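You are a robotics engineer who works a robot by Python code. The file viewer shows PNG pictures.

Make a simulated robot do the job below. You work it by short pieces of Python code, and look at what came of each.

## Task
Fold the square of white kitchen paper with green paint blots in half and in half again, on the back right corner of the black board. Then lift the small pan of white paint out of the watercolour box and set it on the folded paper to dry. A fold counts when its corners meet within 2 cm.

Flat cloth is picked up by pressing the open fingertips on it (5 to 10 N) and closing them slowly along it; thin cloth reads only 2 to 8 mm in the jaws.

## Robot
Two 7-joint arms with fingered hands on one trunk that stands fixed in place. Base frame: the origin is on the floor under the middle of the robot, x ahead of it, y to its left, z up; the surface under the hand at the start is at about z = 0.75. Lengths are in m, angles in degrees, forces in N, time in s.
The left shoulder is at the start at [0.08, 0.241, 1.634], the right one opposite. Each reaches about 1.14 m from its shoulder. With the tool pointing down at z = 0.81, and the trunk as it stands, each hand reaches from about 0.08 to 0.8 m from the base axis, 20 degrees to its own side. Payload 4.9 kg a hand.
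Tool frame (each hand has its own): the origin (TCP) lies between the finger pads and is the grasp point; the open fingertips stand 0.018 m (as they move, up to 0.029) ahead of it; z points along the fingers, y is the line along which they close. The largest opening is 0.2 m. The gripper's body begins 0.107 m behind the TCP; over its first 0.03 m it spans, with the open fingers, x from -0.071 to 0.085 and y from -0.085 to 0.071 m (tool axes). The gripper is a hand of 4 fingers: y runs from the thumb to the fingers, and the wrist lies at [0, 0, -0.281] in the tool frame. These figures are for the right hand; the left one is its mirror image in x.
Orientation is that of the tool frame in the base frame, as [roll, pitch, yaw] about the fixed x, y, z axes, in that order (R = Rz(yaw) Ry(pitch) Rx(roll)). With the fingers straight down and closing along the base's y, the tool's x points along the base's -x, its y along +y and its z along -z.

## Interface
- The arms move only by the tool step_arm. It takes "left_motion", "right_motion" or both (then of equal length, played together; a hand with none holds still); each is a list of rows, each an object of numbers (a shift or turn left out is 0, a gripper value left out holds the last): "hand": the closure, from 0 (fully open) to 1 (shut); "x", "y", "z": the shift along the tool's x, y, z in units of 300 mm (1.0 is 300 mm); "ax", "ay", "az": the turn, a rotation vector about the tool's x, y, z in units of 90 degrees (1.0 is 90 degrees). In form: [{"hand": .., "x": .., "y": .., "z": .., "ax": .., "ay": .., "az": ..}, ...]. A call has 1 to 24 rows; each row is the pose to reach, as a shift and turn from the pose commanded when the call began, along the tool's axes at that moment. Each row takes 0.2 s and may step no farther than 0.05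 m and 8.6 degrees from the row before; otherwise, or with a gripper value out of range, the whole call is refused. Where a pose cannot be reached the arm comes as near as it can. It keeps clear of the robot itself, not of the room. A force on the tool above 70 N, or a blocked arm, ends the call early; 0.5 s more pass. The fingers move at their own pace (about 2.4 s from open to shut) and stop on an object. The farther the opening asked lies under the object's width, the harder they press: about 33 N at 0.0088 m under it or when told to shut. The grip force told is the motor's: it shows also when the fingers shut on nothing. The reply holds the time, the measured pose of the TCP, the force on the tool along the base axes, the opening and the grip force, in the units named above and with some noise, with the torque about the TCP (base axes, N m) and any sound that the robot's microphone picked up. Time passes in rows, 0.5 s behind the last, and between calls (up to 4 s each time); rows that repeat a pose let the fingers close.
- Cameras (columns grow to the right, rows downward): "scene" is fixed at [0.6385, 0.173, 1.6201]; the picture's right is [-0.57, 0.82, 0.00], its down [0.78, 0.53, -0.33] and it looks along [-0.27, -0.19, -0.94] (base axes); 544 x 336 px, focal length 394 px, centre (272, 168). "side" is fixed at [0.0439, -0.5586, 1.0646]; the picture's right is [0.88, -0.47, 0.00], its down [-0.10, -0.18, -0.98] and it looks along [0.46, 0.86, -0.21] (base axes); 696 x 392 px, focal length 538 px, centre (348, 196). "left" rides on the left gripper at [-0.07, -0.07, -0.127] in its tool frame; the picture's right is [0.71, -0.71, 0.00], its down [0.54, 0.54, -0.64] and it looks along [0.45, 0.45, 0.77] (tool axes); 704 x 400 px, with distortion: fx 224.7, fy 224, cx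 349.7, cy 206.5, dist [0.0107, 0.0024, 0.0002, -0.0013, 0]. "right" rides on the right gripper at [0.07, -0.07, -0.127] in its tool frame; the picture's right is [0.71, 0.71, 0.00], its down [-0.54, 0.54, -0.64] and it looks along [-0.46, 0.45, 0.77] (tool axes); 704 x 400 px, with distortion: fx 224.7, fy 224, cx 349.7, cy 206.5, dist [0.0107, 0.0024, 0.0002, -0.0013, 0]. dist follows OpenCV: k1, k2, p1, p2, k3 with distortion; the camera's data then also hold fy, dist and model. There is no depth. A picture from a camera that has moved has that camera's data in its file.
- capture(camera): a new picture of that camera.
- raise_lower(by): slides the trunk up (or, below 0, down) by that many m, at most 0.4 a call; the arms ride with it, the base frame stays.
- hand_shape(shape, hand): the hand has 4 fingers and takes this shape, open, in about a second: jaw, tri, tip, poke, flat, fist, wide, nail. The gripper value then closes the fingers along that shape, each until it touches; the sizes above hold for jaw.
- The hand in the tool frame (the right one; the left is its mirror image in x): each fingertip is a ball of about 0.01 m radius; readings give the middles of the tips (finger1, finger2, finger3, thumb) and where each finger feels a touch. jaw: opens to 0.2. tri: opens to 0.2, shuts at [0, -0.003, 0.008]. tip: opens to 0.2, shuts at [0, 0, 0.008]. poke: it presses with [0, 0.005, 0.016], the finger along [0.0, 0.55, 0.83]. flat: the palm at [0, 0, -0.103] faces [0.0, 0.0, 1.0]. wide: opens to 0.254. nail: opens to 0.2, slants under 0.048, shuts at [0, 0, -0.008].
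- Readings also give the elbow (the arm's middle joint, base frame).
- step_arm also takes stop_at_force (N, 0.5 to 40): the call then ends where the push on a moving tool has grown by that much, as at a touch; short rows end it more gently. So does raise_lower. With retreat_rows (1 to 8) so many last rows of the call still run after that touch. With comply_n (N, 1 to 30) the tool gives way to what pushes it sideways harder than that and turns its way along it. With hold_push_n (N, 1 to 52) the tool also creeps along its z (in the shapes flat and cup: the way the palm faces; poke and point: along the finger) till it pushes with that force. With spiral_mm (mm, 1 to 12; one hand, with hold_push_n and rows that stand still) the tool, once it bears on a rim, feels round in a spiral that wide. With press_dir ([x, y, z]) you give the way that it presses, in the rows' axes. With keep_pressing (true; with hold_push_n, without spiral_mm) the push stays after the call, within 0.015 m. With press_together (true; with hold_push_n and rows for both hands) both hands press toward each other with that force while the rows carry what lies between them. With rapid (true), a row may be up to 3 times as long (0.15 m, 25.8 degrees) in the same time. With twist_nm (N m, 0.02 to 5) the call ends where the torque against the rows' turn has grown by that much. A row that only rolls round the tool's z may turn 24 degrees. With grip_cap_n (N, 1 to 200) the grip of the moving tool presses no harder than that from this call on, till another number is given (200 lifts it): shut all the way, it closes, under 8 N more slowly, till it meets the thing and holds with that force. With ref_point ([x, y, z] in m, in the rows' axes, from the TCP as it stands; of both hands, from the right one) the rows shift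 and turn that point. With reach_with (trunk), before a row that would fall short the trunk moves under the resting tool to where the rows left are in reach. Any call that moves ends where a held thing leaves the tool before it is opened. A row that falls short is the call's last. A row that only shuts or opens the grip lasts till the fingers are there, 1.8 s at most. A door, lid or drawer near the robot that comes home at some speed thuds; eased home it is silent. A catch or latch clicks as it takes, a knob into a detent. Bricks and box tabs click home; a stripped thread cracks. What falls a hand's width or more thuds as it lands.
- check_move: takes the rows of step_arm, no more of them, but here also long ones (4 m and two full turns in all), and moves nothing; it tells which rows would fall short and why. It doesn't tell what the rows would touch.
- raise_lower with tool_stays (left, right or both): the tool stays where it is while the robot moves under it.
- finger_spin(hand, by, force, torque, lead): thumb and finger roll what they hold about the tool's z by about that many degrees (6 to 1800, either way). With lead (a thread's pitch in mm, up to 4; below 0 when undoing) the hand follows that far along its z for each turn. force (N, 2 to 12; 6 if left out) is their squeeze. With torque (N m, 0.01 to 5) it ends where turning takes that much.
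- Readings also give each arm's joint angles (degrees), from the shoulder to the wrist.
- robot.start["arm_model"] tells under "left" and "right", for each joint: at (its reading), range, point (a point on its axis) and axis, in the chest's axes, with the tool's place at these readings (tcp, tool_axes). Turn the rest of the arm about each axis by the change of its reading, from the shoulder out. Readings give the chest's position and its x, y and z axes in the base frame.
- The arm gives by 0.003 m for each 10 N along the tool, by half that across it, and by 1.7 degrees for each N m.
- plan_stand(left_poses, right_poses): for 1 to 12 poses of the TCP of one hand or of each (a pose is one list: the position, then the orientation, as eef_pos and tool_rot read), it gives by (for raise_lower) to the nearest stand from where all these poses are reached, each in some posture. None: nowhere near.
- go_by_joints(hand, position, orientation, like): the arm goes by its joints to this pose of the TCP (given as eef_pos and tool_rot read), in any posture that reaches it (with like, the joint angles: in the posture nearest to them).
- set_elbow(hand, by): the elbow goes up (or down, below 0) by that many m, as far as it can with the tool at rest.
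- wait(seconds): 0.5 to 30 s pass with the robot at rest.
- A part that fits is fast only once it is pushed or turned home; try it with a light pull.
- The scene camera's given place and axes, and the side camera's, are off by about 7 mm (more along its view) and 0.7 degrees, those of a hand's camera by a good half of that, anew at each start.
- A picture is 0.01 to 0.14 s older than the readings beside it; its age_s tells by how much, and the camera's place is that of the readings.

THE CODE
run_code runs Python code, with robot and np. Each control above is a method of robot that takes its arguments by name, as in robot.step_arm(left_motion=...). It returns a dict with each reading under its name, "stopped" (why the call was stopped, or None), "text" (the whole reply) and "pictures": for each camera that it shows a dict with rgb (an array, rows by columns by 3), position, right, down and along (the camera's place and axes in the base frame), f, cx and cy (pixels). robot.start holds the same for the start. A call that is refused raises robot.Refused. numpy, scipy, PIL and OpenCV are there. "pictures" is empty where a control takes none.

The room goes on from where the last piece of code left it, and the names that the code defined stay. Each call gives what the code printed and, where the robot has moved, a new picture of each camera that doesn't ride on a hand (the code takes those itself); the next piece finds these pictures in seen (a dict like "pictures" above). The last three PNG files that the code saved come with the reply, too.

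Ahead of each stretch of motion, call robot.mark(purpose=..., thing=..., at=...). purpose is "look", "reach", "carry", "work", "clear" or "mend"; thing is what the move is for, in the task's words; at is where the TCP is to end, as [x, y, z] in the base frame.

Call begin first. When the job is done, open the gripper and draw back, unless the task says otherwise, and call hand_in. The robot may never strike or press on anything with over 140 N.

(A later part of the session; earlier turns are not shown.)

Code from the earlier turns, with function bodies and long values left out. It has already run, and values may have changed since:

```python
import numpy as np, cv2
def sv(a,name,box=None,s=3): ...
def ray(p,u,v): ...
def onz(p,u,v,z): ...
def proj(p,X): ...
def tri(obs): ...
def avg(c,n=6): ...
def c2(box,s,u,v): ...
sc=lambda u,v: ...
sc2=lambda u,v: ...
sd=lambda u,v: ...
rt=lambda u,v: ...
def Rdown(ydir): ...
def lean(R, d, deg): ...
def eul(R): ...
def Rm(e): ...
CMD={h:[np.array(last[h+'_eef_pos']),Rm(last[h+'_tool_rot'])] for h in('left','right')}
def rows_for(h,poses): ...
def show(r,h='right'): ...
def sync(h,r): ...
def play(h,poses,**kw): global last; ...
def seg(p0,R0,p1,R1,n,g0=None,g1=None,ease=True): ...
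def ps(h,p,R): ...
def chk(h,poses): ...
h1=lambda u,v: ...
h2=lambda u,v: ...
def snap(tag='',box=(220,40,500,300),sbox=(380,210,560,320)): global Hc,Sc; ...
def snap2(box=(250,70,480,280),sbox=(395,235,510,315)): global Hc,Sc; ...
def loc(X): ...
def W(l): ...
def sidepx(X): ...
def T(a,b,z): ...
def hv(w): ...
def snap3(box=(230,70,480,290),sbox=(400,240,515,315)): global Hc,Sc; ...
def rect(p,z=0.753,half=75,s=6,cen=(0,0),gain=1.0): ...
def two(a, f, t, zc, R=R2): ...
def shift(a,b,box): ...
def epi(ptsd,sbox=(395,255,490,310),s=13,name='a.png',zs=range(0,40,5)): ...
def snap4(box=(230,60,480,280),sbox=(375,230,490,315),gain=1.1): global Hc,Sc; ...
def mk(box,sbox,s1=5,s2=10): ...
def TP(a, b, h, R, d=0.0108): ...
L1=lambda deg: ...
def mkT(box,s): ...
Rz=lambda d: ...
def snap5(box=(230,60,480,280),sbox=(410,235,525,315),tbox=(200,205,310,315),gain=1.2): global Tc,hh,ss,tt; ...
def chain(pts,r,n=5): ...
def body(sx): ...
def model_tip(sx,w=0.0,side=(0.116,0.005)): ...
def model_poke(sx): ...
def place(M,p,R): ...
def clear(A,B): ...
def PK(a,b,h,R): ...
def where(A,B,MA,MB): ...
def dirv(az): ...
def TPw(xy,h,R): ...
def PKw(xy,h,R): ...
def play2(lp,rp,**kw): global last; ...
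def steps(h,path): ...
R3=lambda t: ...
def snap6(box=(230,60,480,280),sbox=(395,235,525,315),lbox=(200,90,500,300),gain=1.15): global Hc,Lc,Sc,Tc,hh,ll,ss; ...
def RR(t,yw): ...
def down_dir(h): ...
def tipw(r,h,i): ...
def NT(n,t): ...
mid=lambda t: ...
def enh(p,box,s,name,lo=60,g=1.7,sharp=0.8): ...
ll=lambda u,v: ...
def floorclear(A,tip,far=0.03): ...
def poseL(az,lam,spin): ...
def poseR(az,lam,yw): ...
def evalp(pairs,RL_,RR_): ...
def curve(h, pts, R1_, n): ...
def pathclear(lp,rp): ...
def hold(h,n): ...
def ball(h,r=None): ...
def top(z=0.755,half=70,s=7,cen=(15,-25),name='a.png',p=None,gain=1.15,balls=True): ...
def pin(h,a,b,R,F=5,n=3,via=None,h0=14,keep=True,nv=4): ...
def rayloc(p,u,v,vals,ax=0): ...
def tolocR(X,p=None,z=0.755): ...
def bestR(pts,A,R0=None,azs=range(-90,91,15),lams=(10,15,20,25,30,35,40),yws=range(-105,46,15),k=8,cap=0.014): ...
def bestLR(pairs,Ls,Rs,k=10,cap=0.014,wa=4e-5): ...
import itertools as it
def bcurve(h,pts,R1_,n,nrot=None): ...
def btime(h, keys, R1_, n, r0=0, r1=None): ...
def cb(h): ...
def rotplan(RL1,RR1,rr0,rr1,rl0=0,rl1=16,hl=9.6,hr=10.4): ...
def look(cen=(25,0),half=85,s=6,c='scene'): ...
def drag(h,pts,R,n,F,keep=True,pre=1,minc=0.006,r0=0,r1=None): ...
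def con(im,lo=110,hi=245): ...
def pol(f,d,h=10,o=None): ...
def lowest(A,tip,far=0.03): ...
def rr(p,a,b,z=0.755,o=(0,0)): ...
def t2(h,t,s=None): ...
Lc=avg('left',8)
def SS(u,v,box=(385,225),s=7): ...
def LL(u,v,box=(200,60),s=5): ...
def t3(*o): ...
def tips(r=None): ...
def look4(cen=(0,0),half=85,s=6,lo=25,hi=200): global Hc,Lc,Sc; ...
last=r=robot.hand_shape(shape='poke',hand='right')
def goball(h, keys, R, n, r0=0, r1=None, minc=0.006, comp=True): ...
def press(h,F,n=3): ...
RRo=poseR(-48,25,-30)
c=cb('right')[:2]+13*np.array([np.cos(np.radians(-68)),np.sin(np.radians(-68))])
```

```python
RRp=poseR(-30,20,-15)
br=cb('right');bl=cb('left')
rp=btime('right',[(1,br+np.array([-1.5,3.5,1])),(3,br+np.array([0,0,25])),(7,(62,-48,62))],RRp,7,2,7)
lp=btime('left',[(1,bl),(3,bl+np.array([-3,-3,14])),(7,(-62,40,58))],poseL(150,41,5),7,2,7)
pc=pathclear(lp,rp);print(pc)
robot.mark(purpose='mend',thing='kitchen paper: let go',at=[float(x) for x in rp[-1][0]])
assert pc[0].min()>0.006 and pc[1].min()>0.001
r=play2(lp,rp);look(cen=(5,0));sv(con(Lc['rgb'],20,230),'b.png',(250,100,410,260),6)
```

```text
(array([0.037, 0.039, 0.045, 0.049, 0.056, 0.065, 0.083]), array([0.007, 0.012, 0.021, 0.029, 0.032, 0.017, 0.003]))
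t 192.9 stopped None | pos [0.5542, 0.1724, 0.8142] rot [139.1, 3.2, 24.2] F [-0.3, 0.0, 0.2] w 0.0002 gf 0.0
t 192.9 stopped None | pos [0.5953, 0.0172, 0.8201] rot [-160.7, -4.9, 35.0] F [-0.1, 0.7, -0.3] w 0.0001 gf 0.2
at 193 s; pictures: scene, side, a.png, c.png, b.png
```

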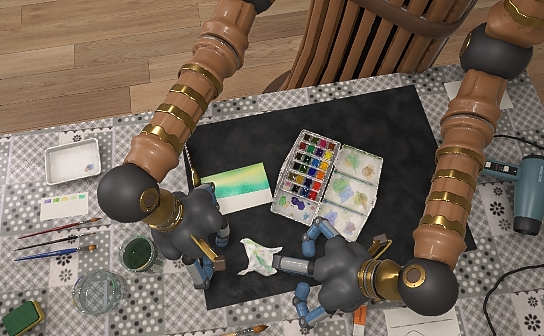

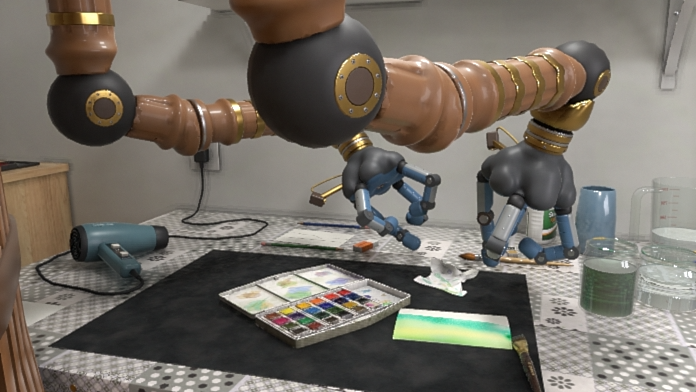

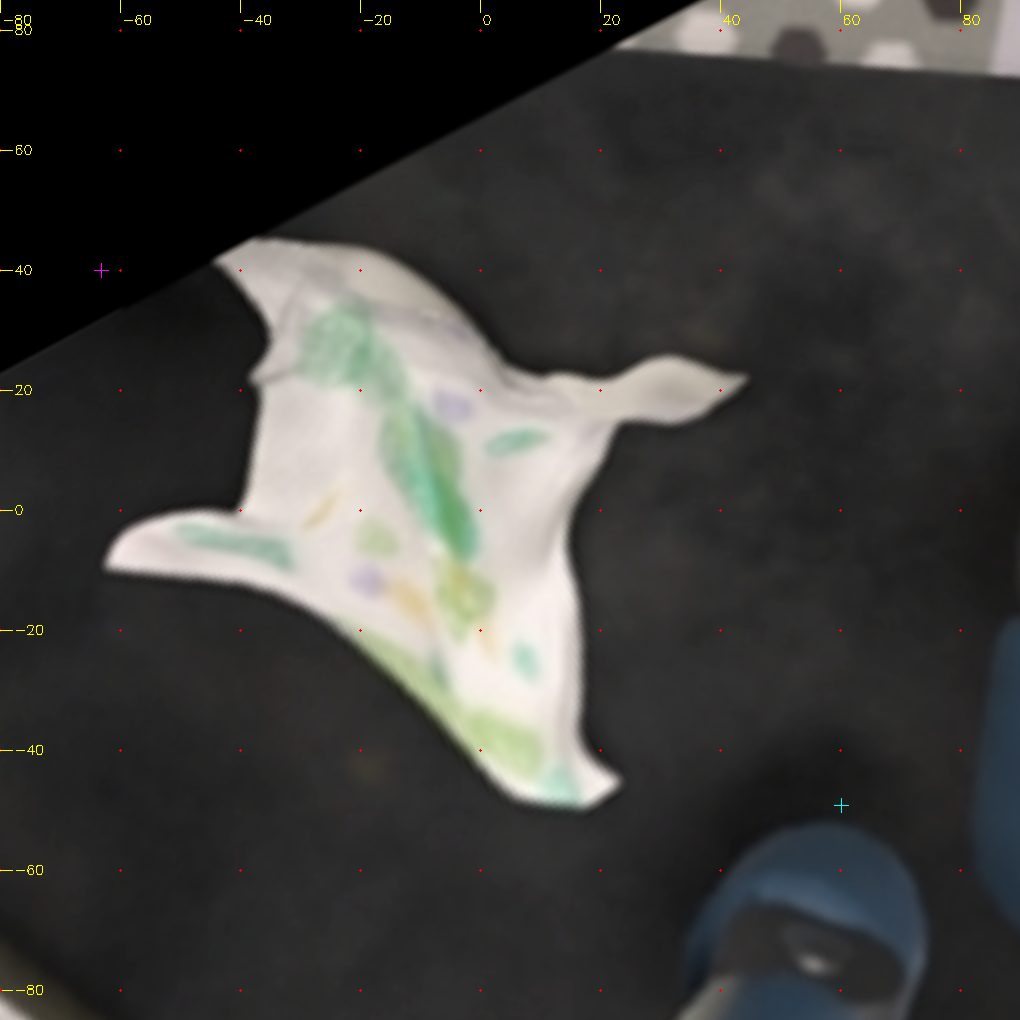

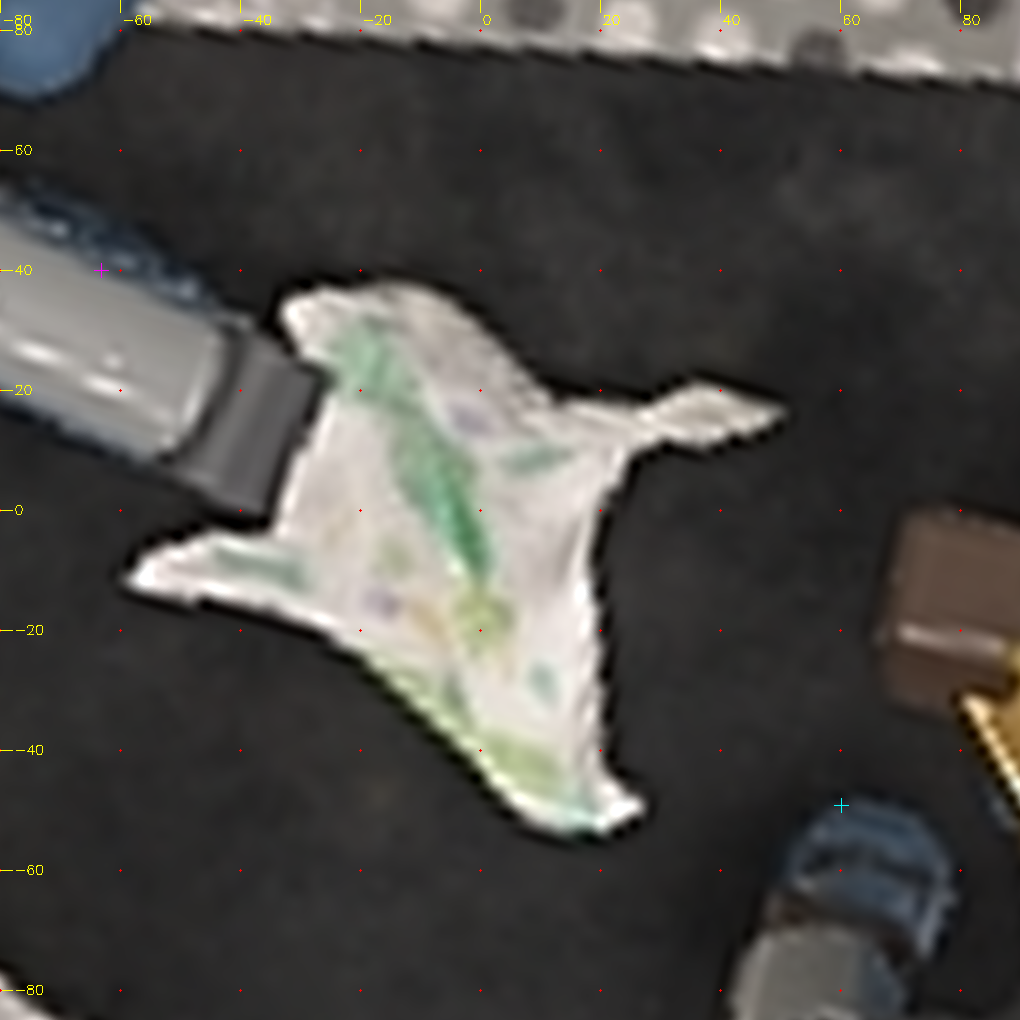

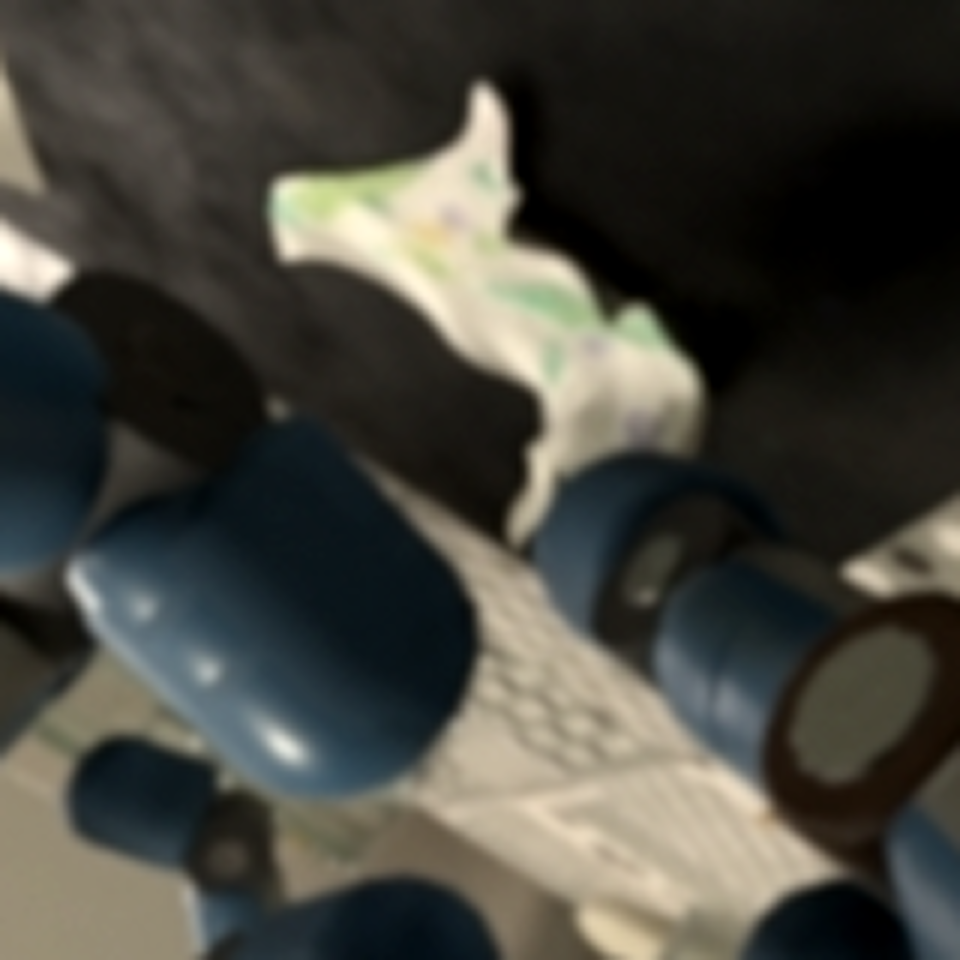

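```python
Sc=avg('side',10);Hc=avg('right',10)
sv(Sc,'a.png',(408,250,483,302),16)
print(proj(Hc,W((-5,0,3))))
u,v=proj(Hc,W((-5,0,3))).astype(int)
sv(con(Hc['rgb'],100,240),'b.png',(u-75,max(0,v-65),u+75,v+70),8)
```

```text
[326.7907  84.1799]
at 193 s; pictures: a.png, b.png
```

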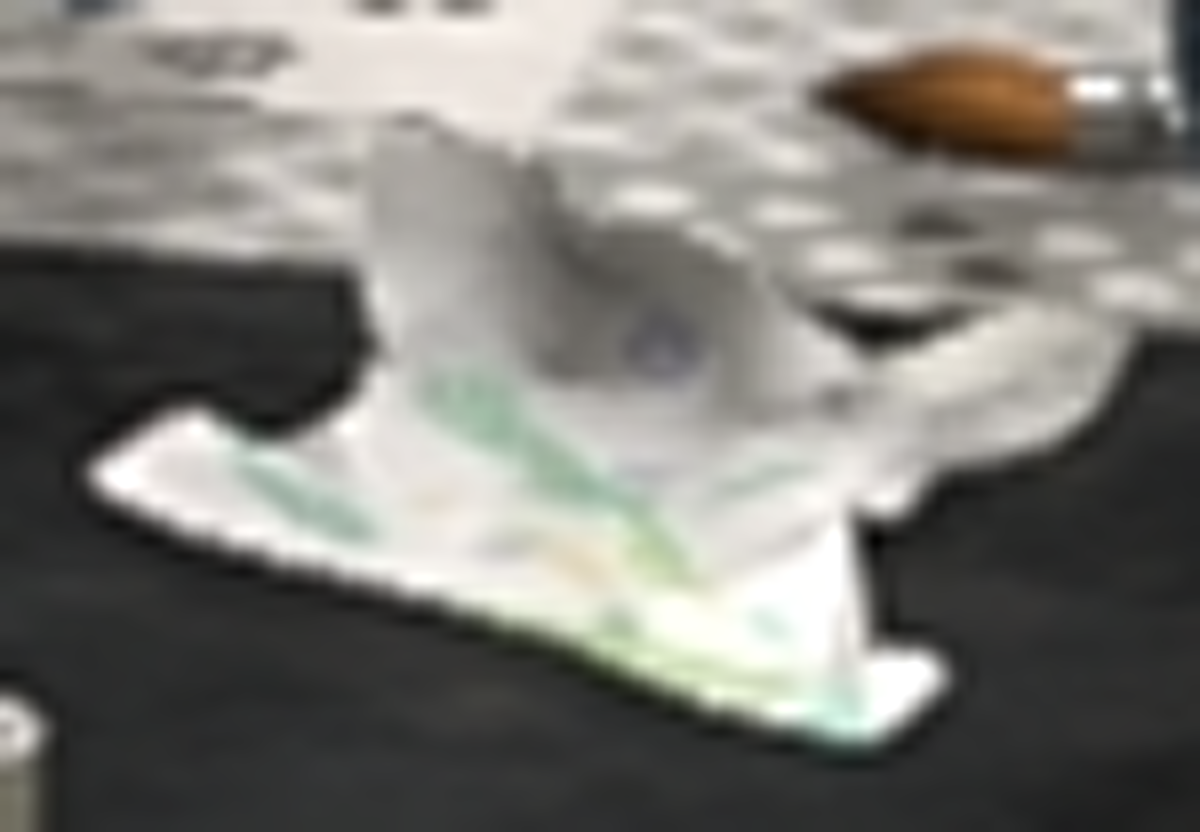

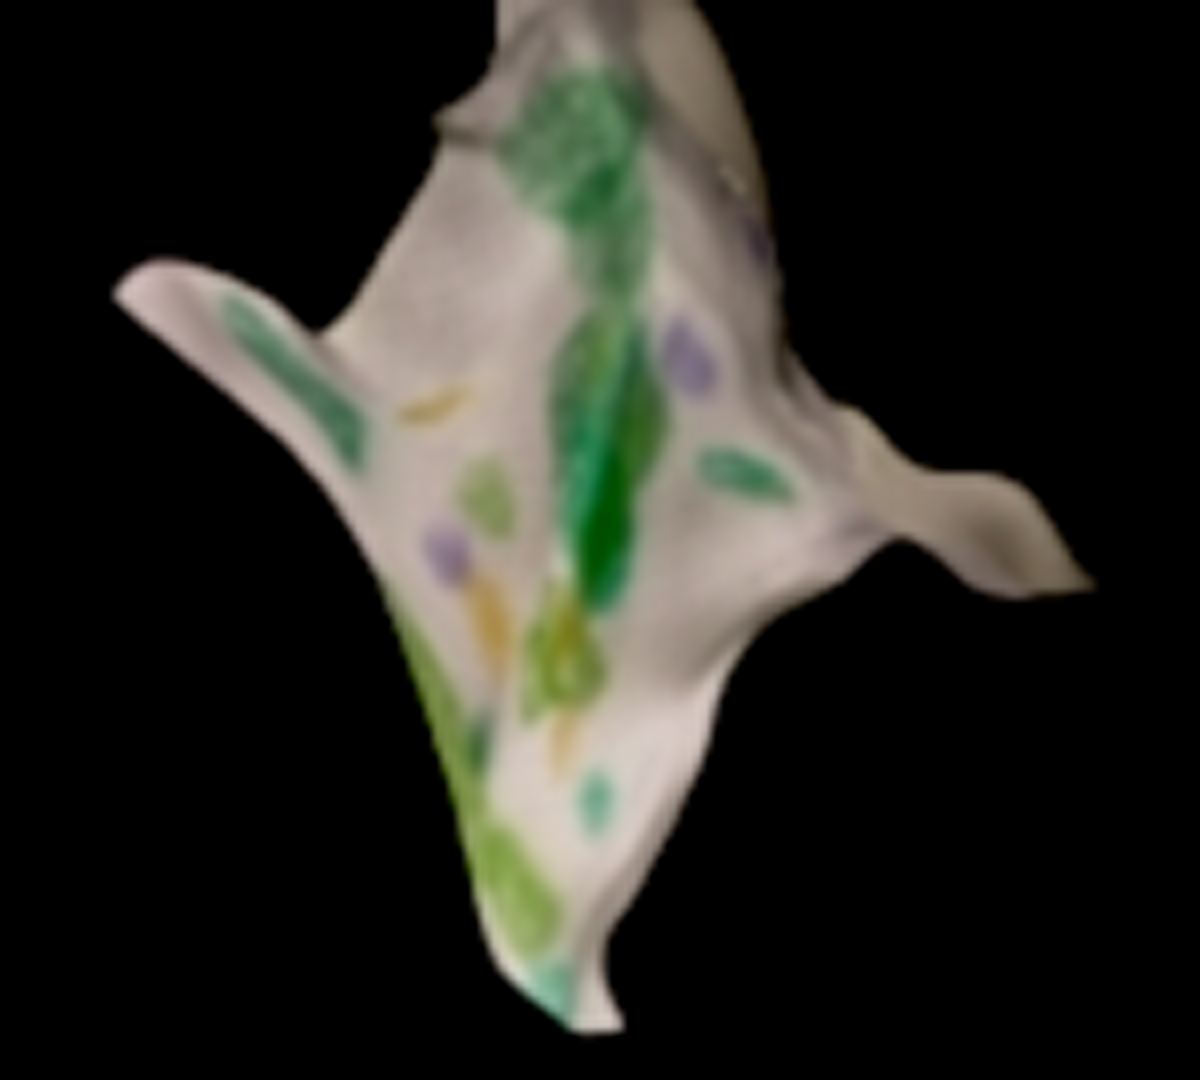

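```python
res=bestLR([((-32,12,10),(12,-5,35)),((-32,12,10),(10,-3,10)),((-32,12,10),(48,-14,10))],list(it.product((135,150,165,180,195),(41,45),(-15,0,15,30))),list(it.product((-60,-40,-20,0,20),(24,28,31),(-60,-45,-30,-15,0,20))),k=8)
```

```text
0.0128 0.017 0.007 0.011 (150, 41, 30) (-40, 24, -15) 25 5 13 5
0.0128 0.016 0.006 0.011 (150, 45, 15) (-40, 28, 0) 10 18 12 16
0.0128 0.015 0.006 0.01 (150, 45, 15) (-60, 31, -15) 10 16 16 16
0.0128 0.014 0.006 0.015 (150, 45, 15) (-40, 24, 0) 10 16 15 13
0.0127 0.018 0.006 0.008 (150, 45, 15) (-40, 31, 0) 10 19 10 18
0.0127 0.014 0.008 0.008 (150, 41, 15) (-40, 31, 0) 10 19 10 18
0.0126 0.019 0.007 0.008 (150, 41, 30) (-40, 28, -15) 25 8 10 8
0.0126 0.016 0.006 0.008 (165, 45, 15) (-40, 28, -15) 23 8 10 8
at 193 s; pictures: none, as the robot has not moved
```

```python
RLk=poseL(158,42,20);RRq=poseR(-40,27,-12)
def dd(h): return loc(CMD[h][0])-loc(np.array(last[h+'_eef_pos']))
def go2(lk,RL_,rk,RR_,n,lr=(0,None),rr_=(0,None),minc=0.006):
    lp=btime('left',[(k,np.array(q)+dd('left')) for k,q in lk],RL_,n,*lr);rp=btime('right',[(k,np.array(q)+dd('right')) for k,q in rk],RR_,n,*rr_)
    pc=pathclear(lp,rp);print('clear',pc[0].min(),pc[1].min(),steps('left',lp),steps('right',rp))
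    assert pc[0].min()>minc and pc[1].min()>0.001
    r=play2(lp,rp)
    if 'out of reach' in r['text']: print('REACH');sync('left',r);sync('right',r)
    print(ball('left'),ball('right'));return r
robot.mark(purpose='mend',thing='kitchen paper: pull along its centre line',at=[float(x) for x in PK(42,-12,10,RRq)])
r=go2([(4,(-34,11,42)),(8,(-30,11,13))],RLk,[(4,(16,-8,42)),(8,(11,-3,12.5))],RRq,8,(0,5),(0,5))
r=press('left',6,3); r=press('right',4,3)
look(cen=(5,0))
```

```text
clear 0.013 0.012 (np.float64(0.015), np.float64(5.0)) (np.float64(0.022), np.float64(2.0))
t 195.0 stopped None | pos [0.5589, 0.1272, 0.7683] rot [139.7, 13.5, 43.3] F [-0.7, 1.2, 0.5] w 0.0002 gf 0.0
t 195.0 stopped None | pos [0.5866, 0.0862, 0.7708] rot [-155.9, -12.1, 36.2] F [-0.2, 0.0, 0.7] w 0.0001 gf 0.0
[-30.2815   8.6229  10.7638] [ 9.4415 -0.3962 11.6939]
t 196.1 stopped None | pos [0.5592, 0.128, 0.7648] rot [139.6, 13.4, 43.3] F [-1.5, -0.9, 3.3] w 0.0002 gf 0.1
[-30.4091   9.936    8.9669] [ 9.3582 -0.6064 11.6891]
t 197.2 stopped None | pos [0.5867, 0.0861, 0.7704] rot [-156.0, -12.1, 36.2] F [-1.8, -0.1, 4.3] w 0.0001 gf 0.1
[-30.9526  10.2734   8.1454] [ 9.5949 -0.4124 11.2891]
at 197 s; pictures: scene, side, b.png, a.png, c.png
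```

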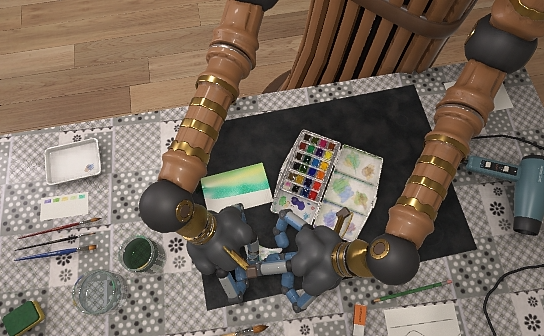

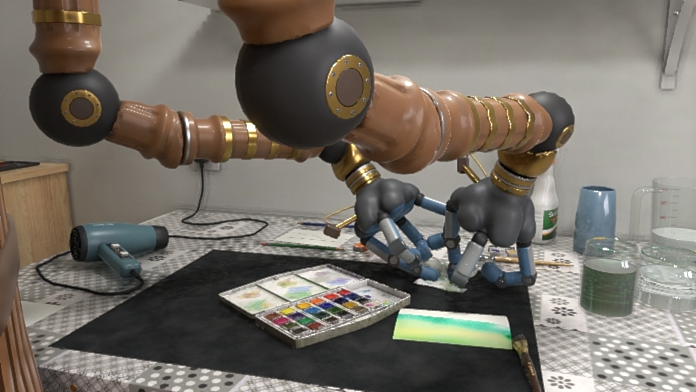

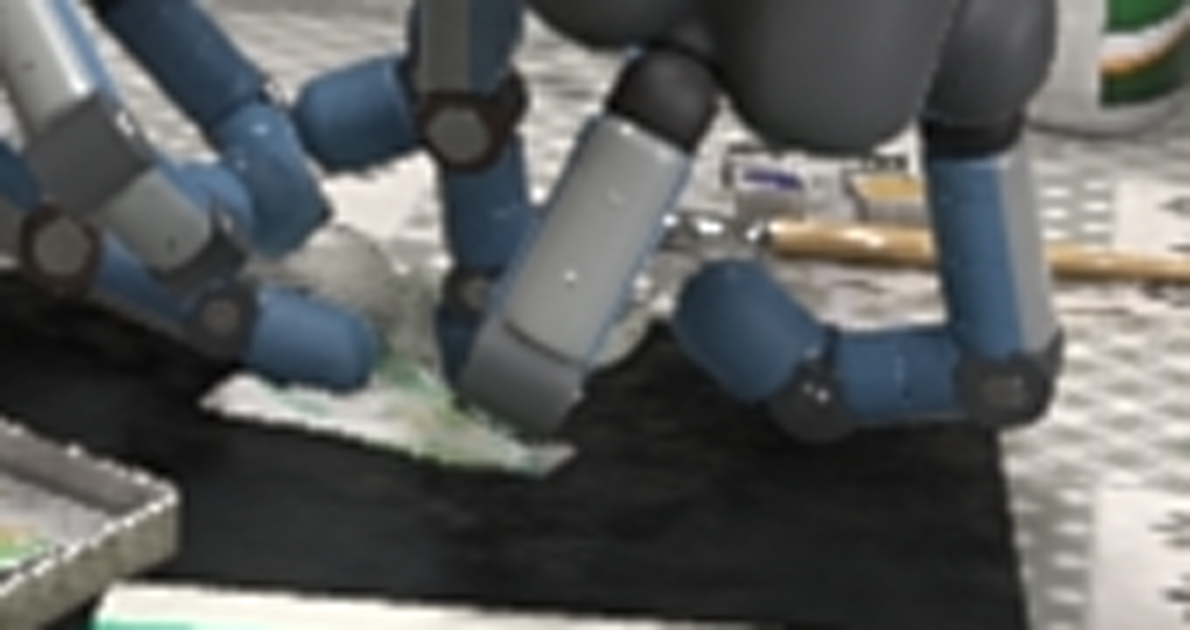

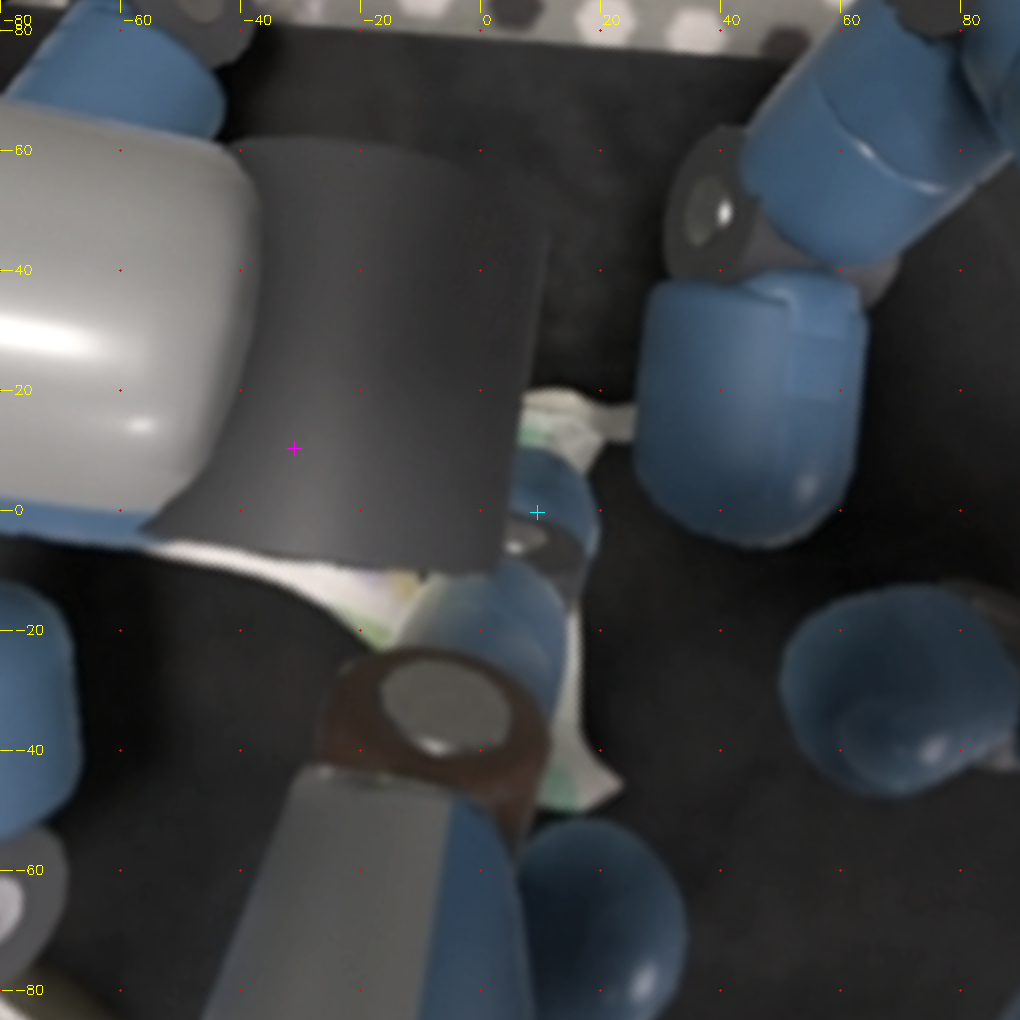

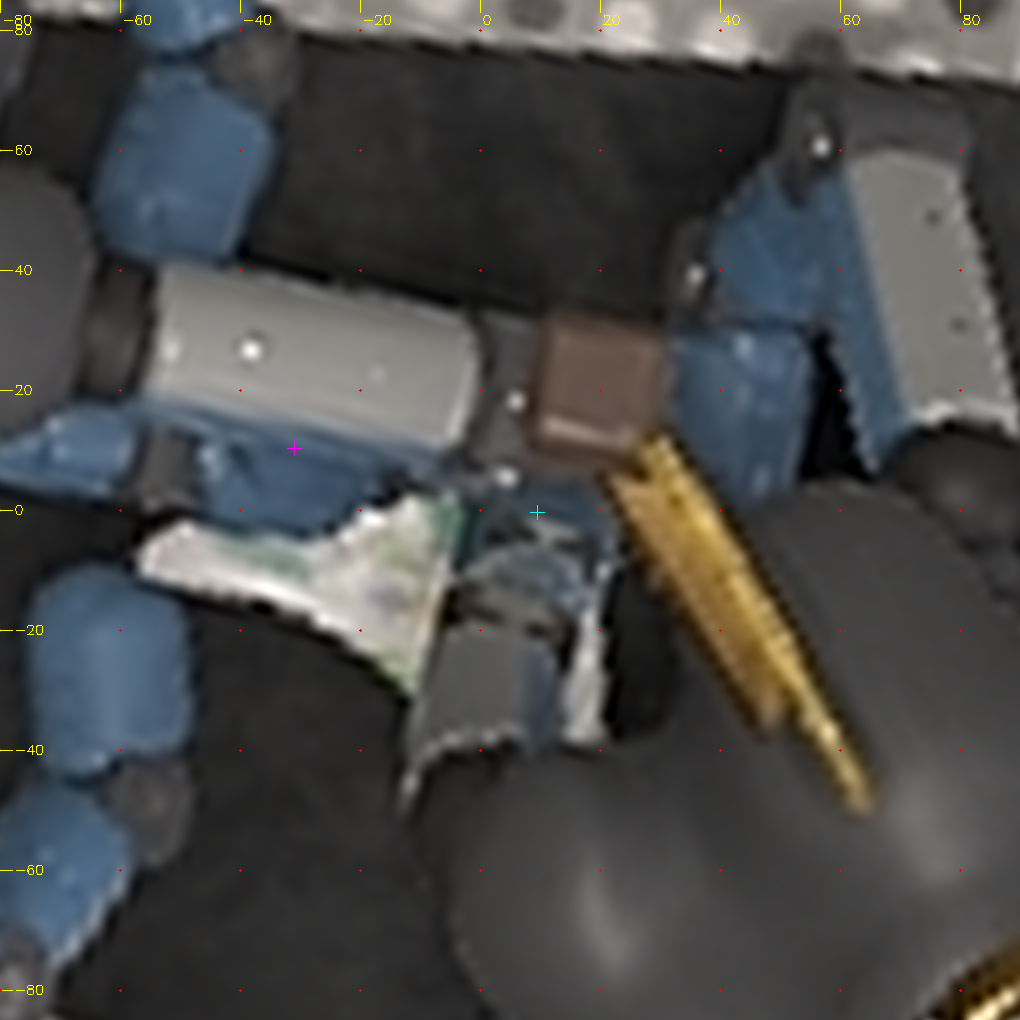

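```python
import inspect
print(ball('left'),ball('right'))
```

```text
[-30.9526  10.2734   8.1454] [ 9.5949 -0.4124 11.2891]
at 197 s; pictures: none, as the robot has not moved
```

```python
look(cen=(0,0),half=85,s=6)
```

```text
at 197 s; pictures: b.png, a.png, c.png
```

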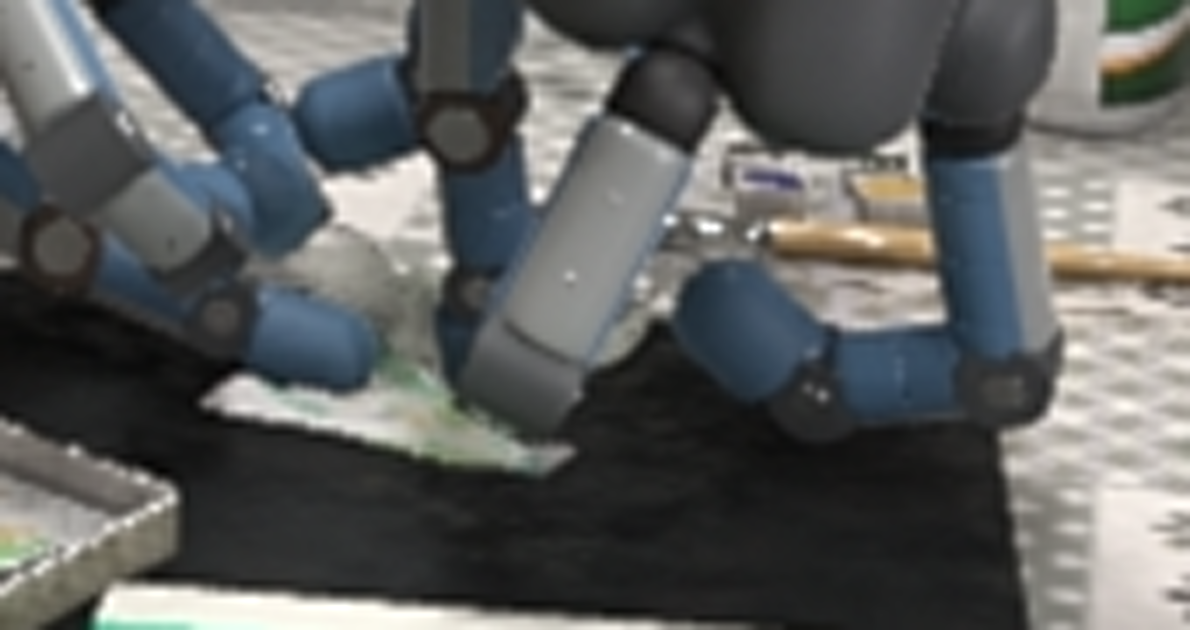

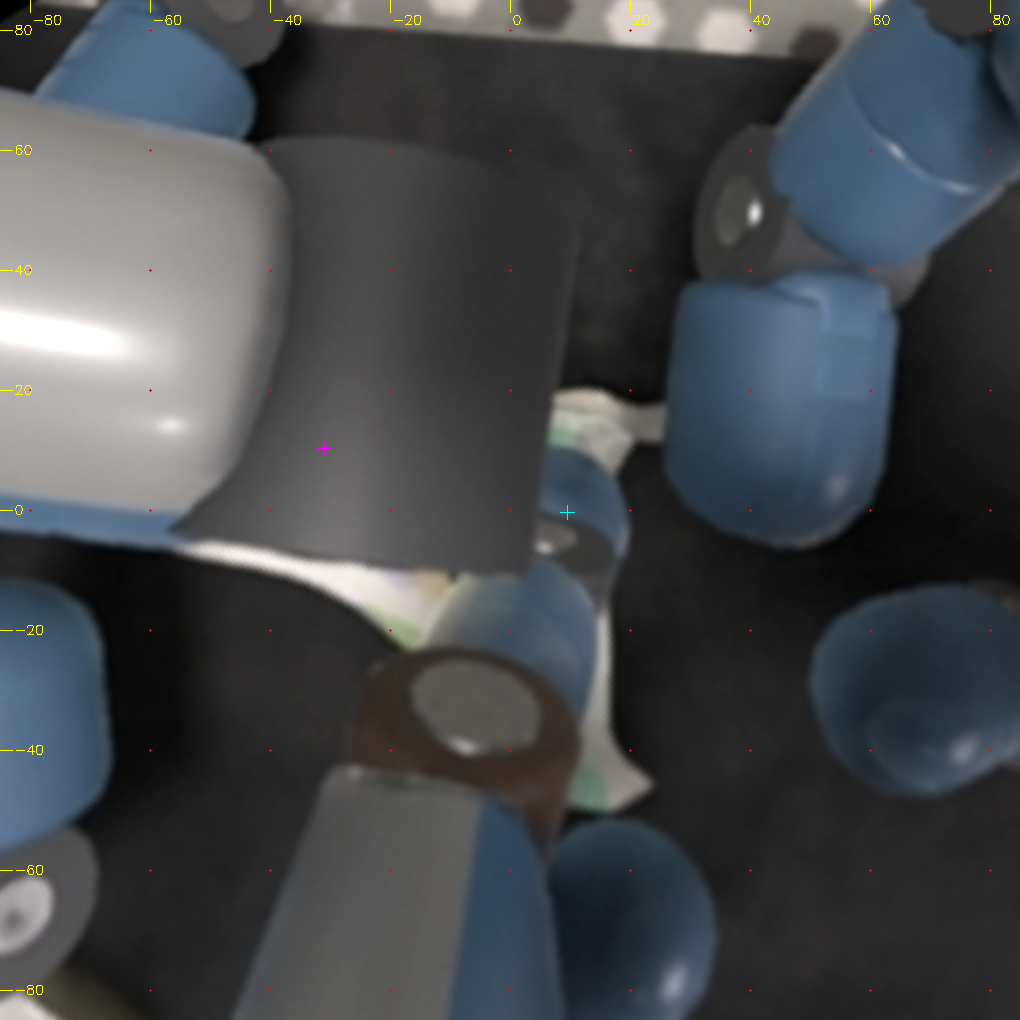

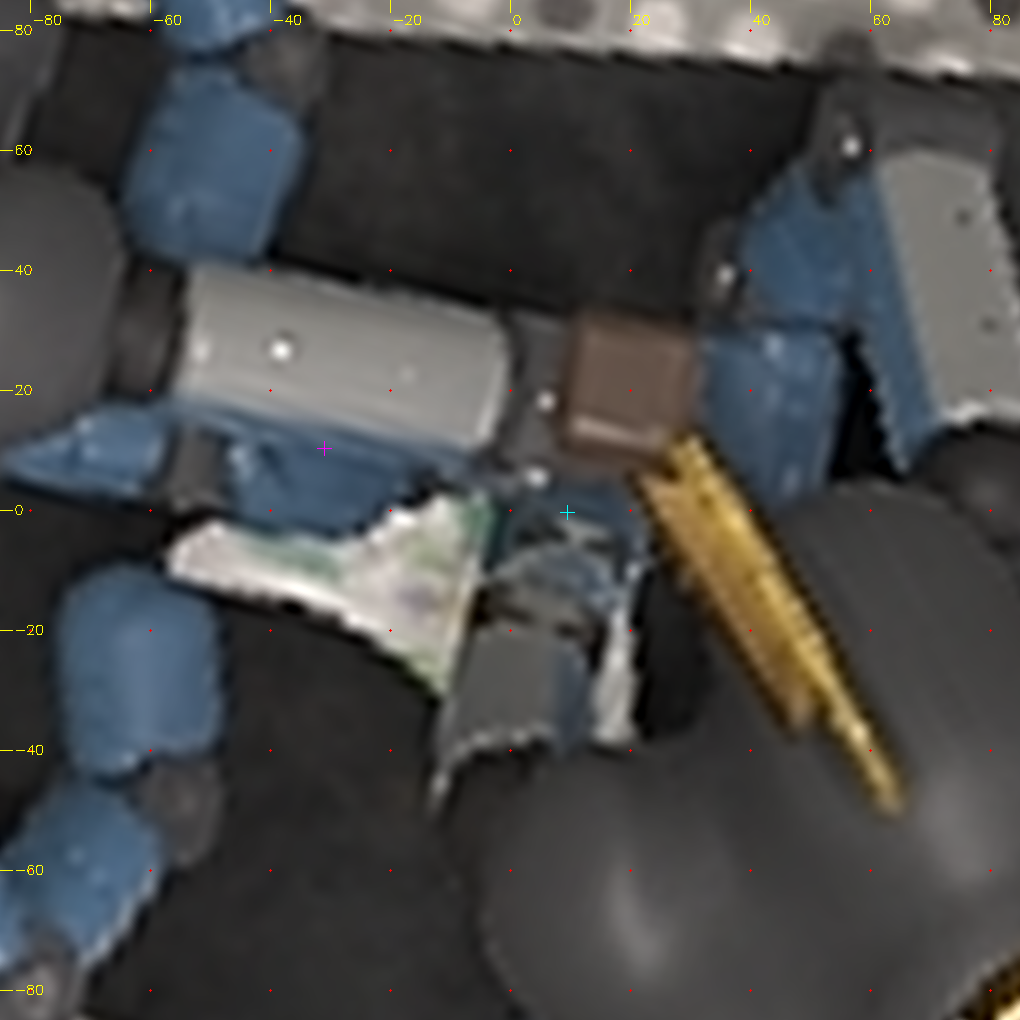

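```python
robot.mark(purpose="mend",thing="kitchen paper",at=[float(x) for x in W((33,-7,10))])
print(cb('right'),cb('left'), last['left_ft_force'], last['right_ft_force'])
c=cb('right');b=ball('right')
r=drag('right',[(c[0]+23,c[1]-6)],RRq,7,3.5,pre=0)
print(r['right_ft_force'],r['left_ft_force'])
look(cen=(0,0),half=85,s=6)
```

```text
[10.7328 -1.2042 11.1536] [-30.1545  10.0603   8.3268] [-0.8, -1.0, 8.2] [-1.8, -0.1, 4.3]
clear 0.013 0.006 (np.float64(0.004), np.float64(0.1))
t 198.9 stopped None | pos [0.6012, 0.0662, 0.7692] rot [-155.8, -12.1, 35.7] F [-0.8, 0.7, 5.2] w 0.0001 gf 0.1
[-30.9298   9.9179  10.7574] [33.4208 -6.5929 10.0988] [1.5, 0.3, 5.9] 
[-0.8, 0.7, 5.2] [1.5, 0.3, 5.9]
at 199 s; pictures: scene, side, b.png, a.png, c.png
```

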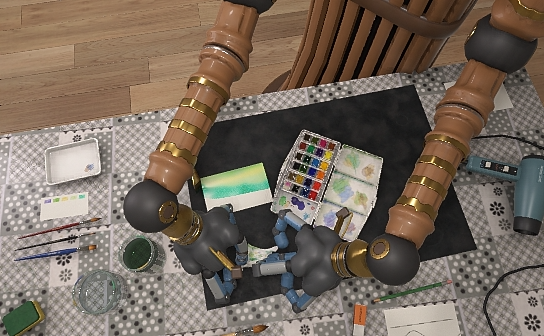

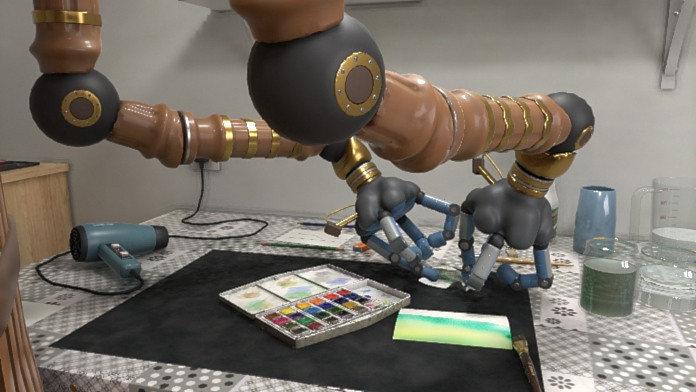

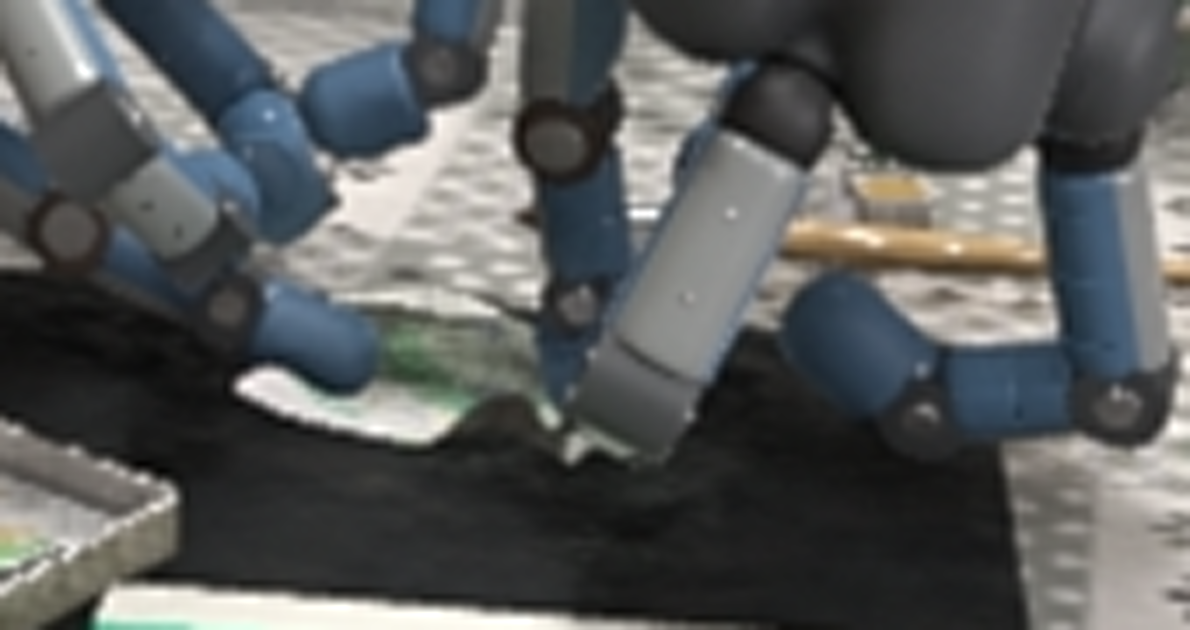

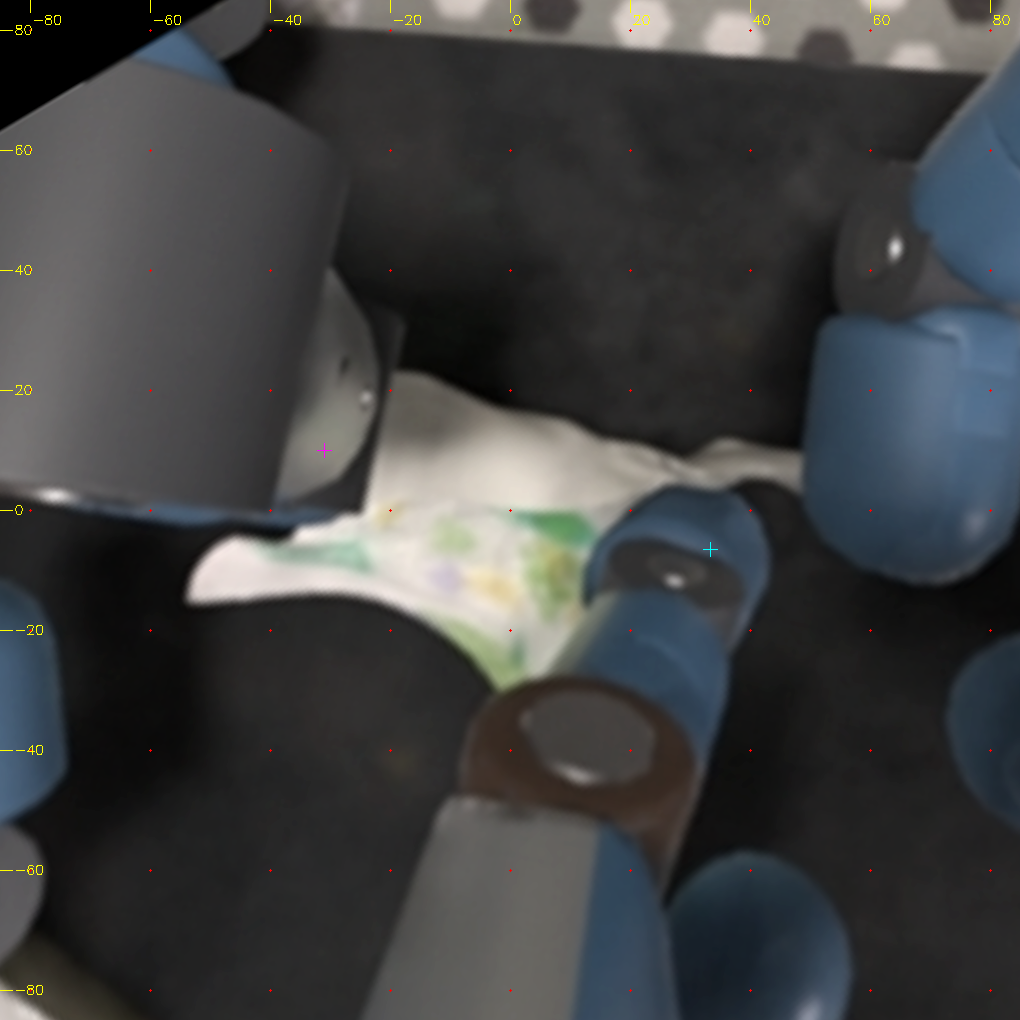

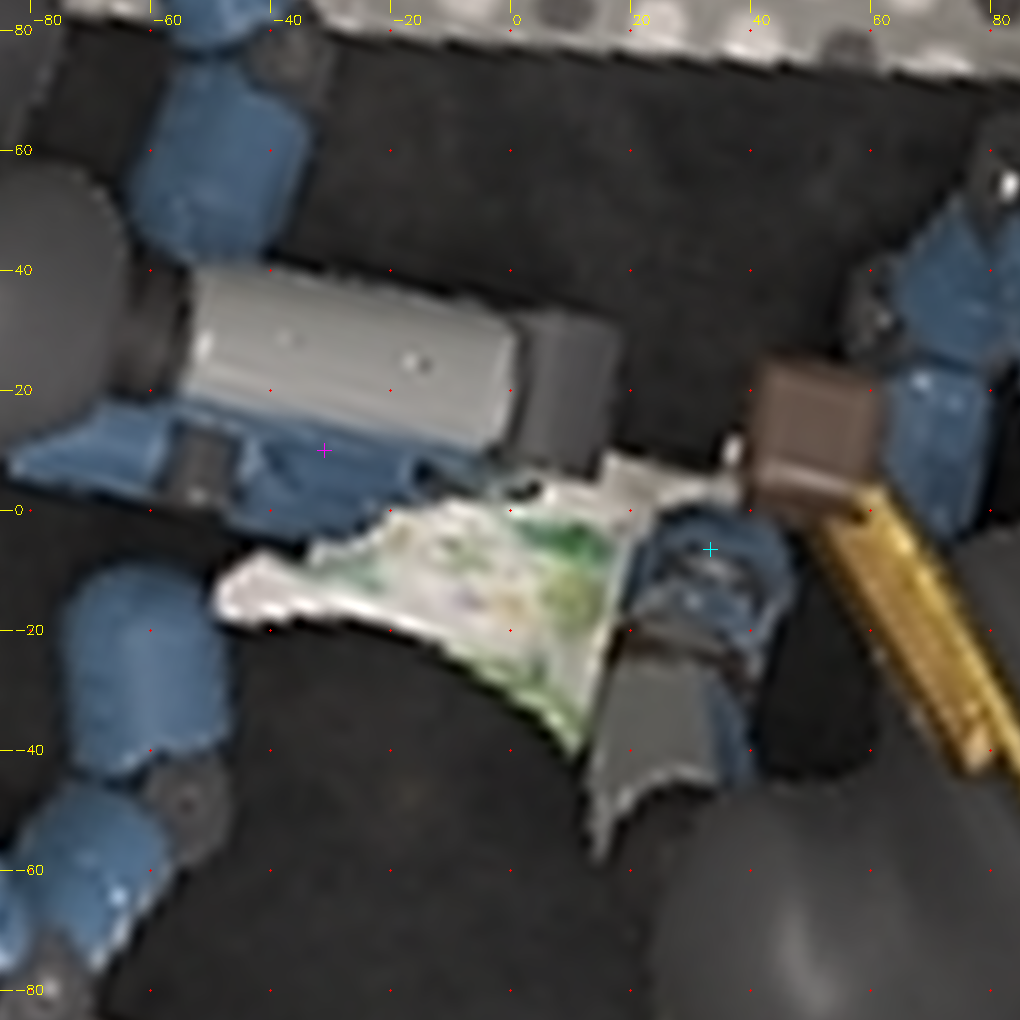

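```python
from PIL import Image
Image.fromarray(Lc['rgb']).resize((1408,800),Image.BICUBIC).save('a.png')
Image.fromarray(Hc['rgb']).resize((1408,800),Image.BICUBIC).save('b.png')
```

```text
at 199 s; pictures: a.png, b.png
```

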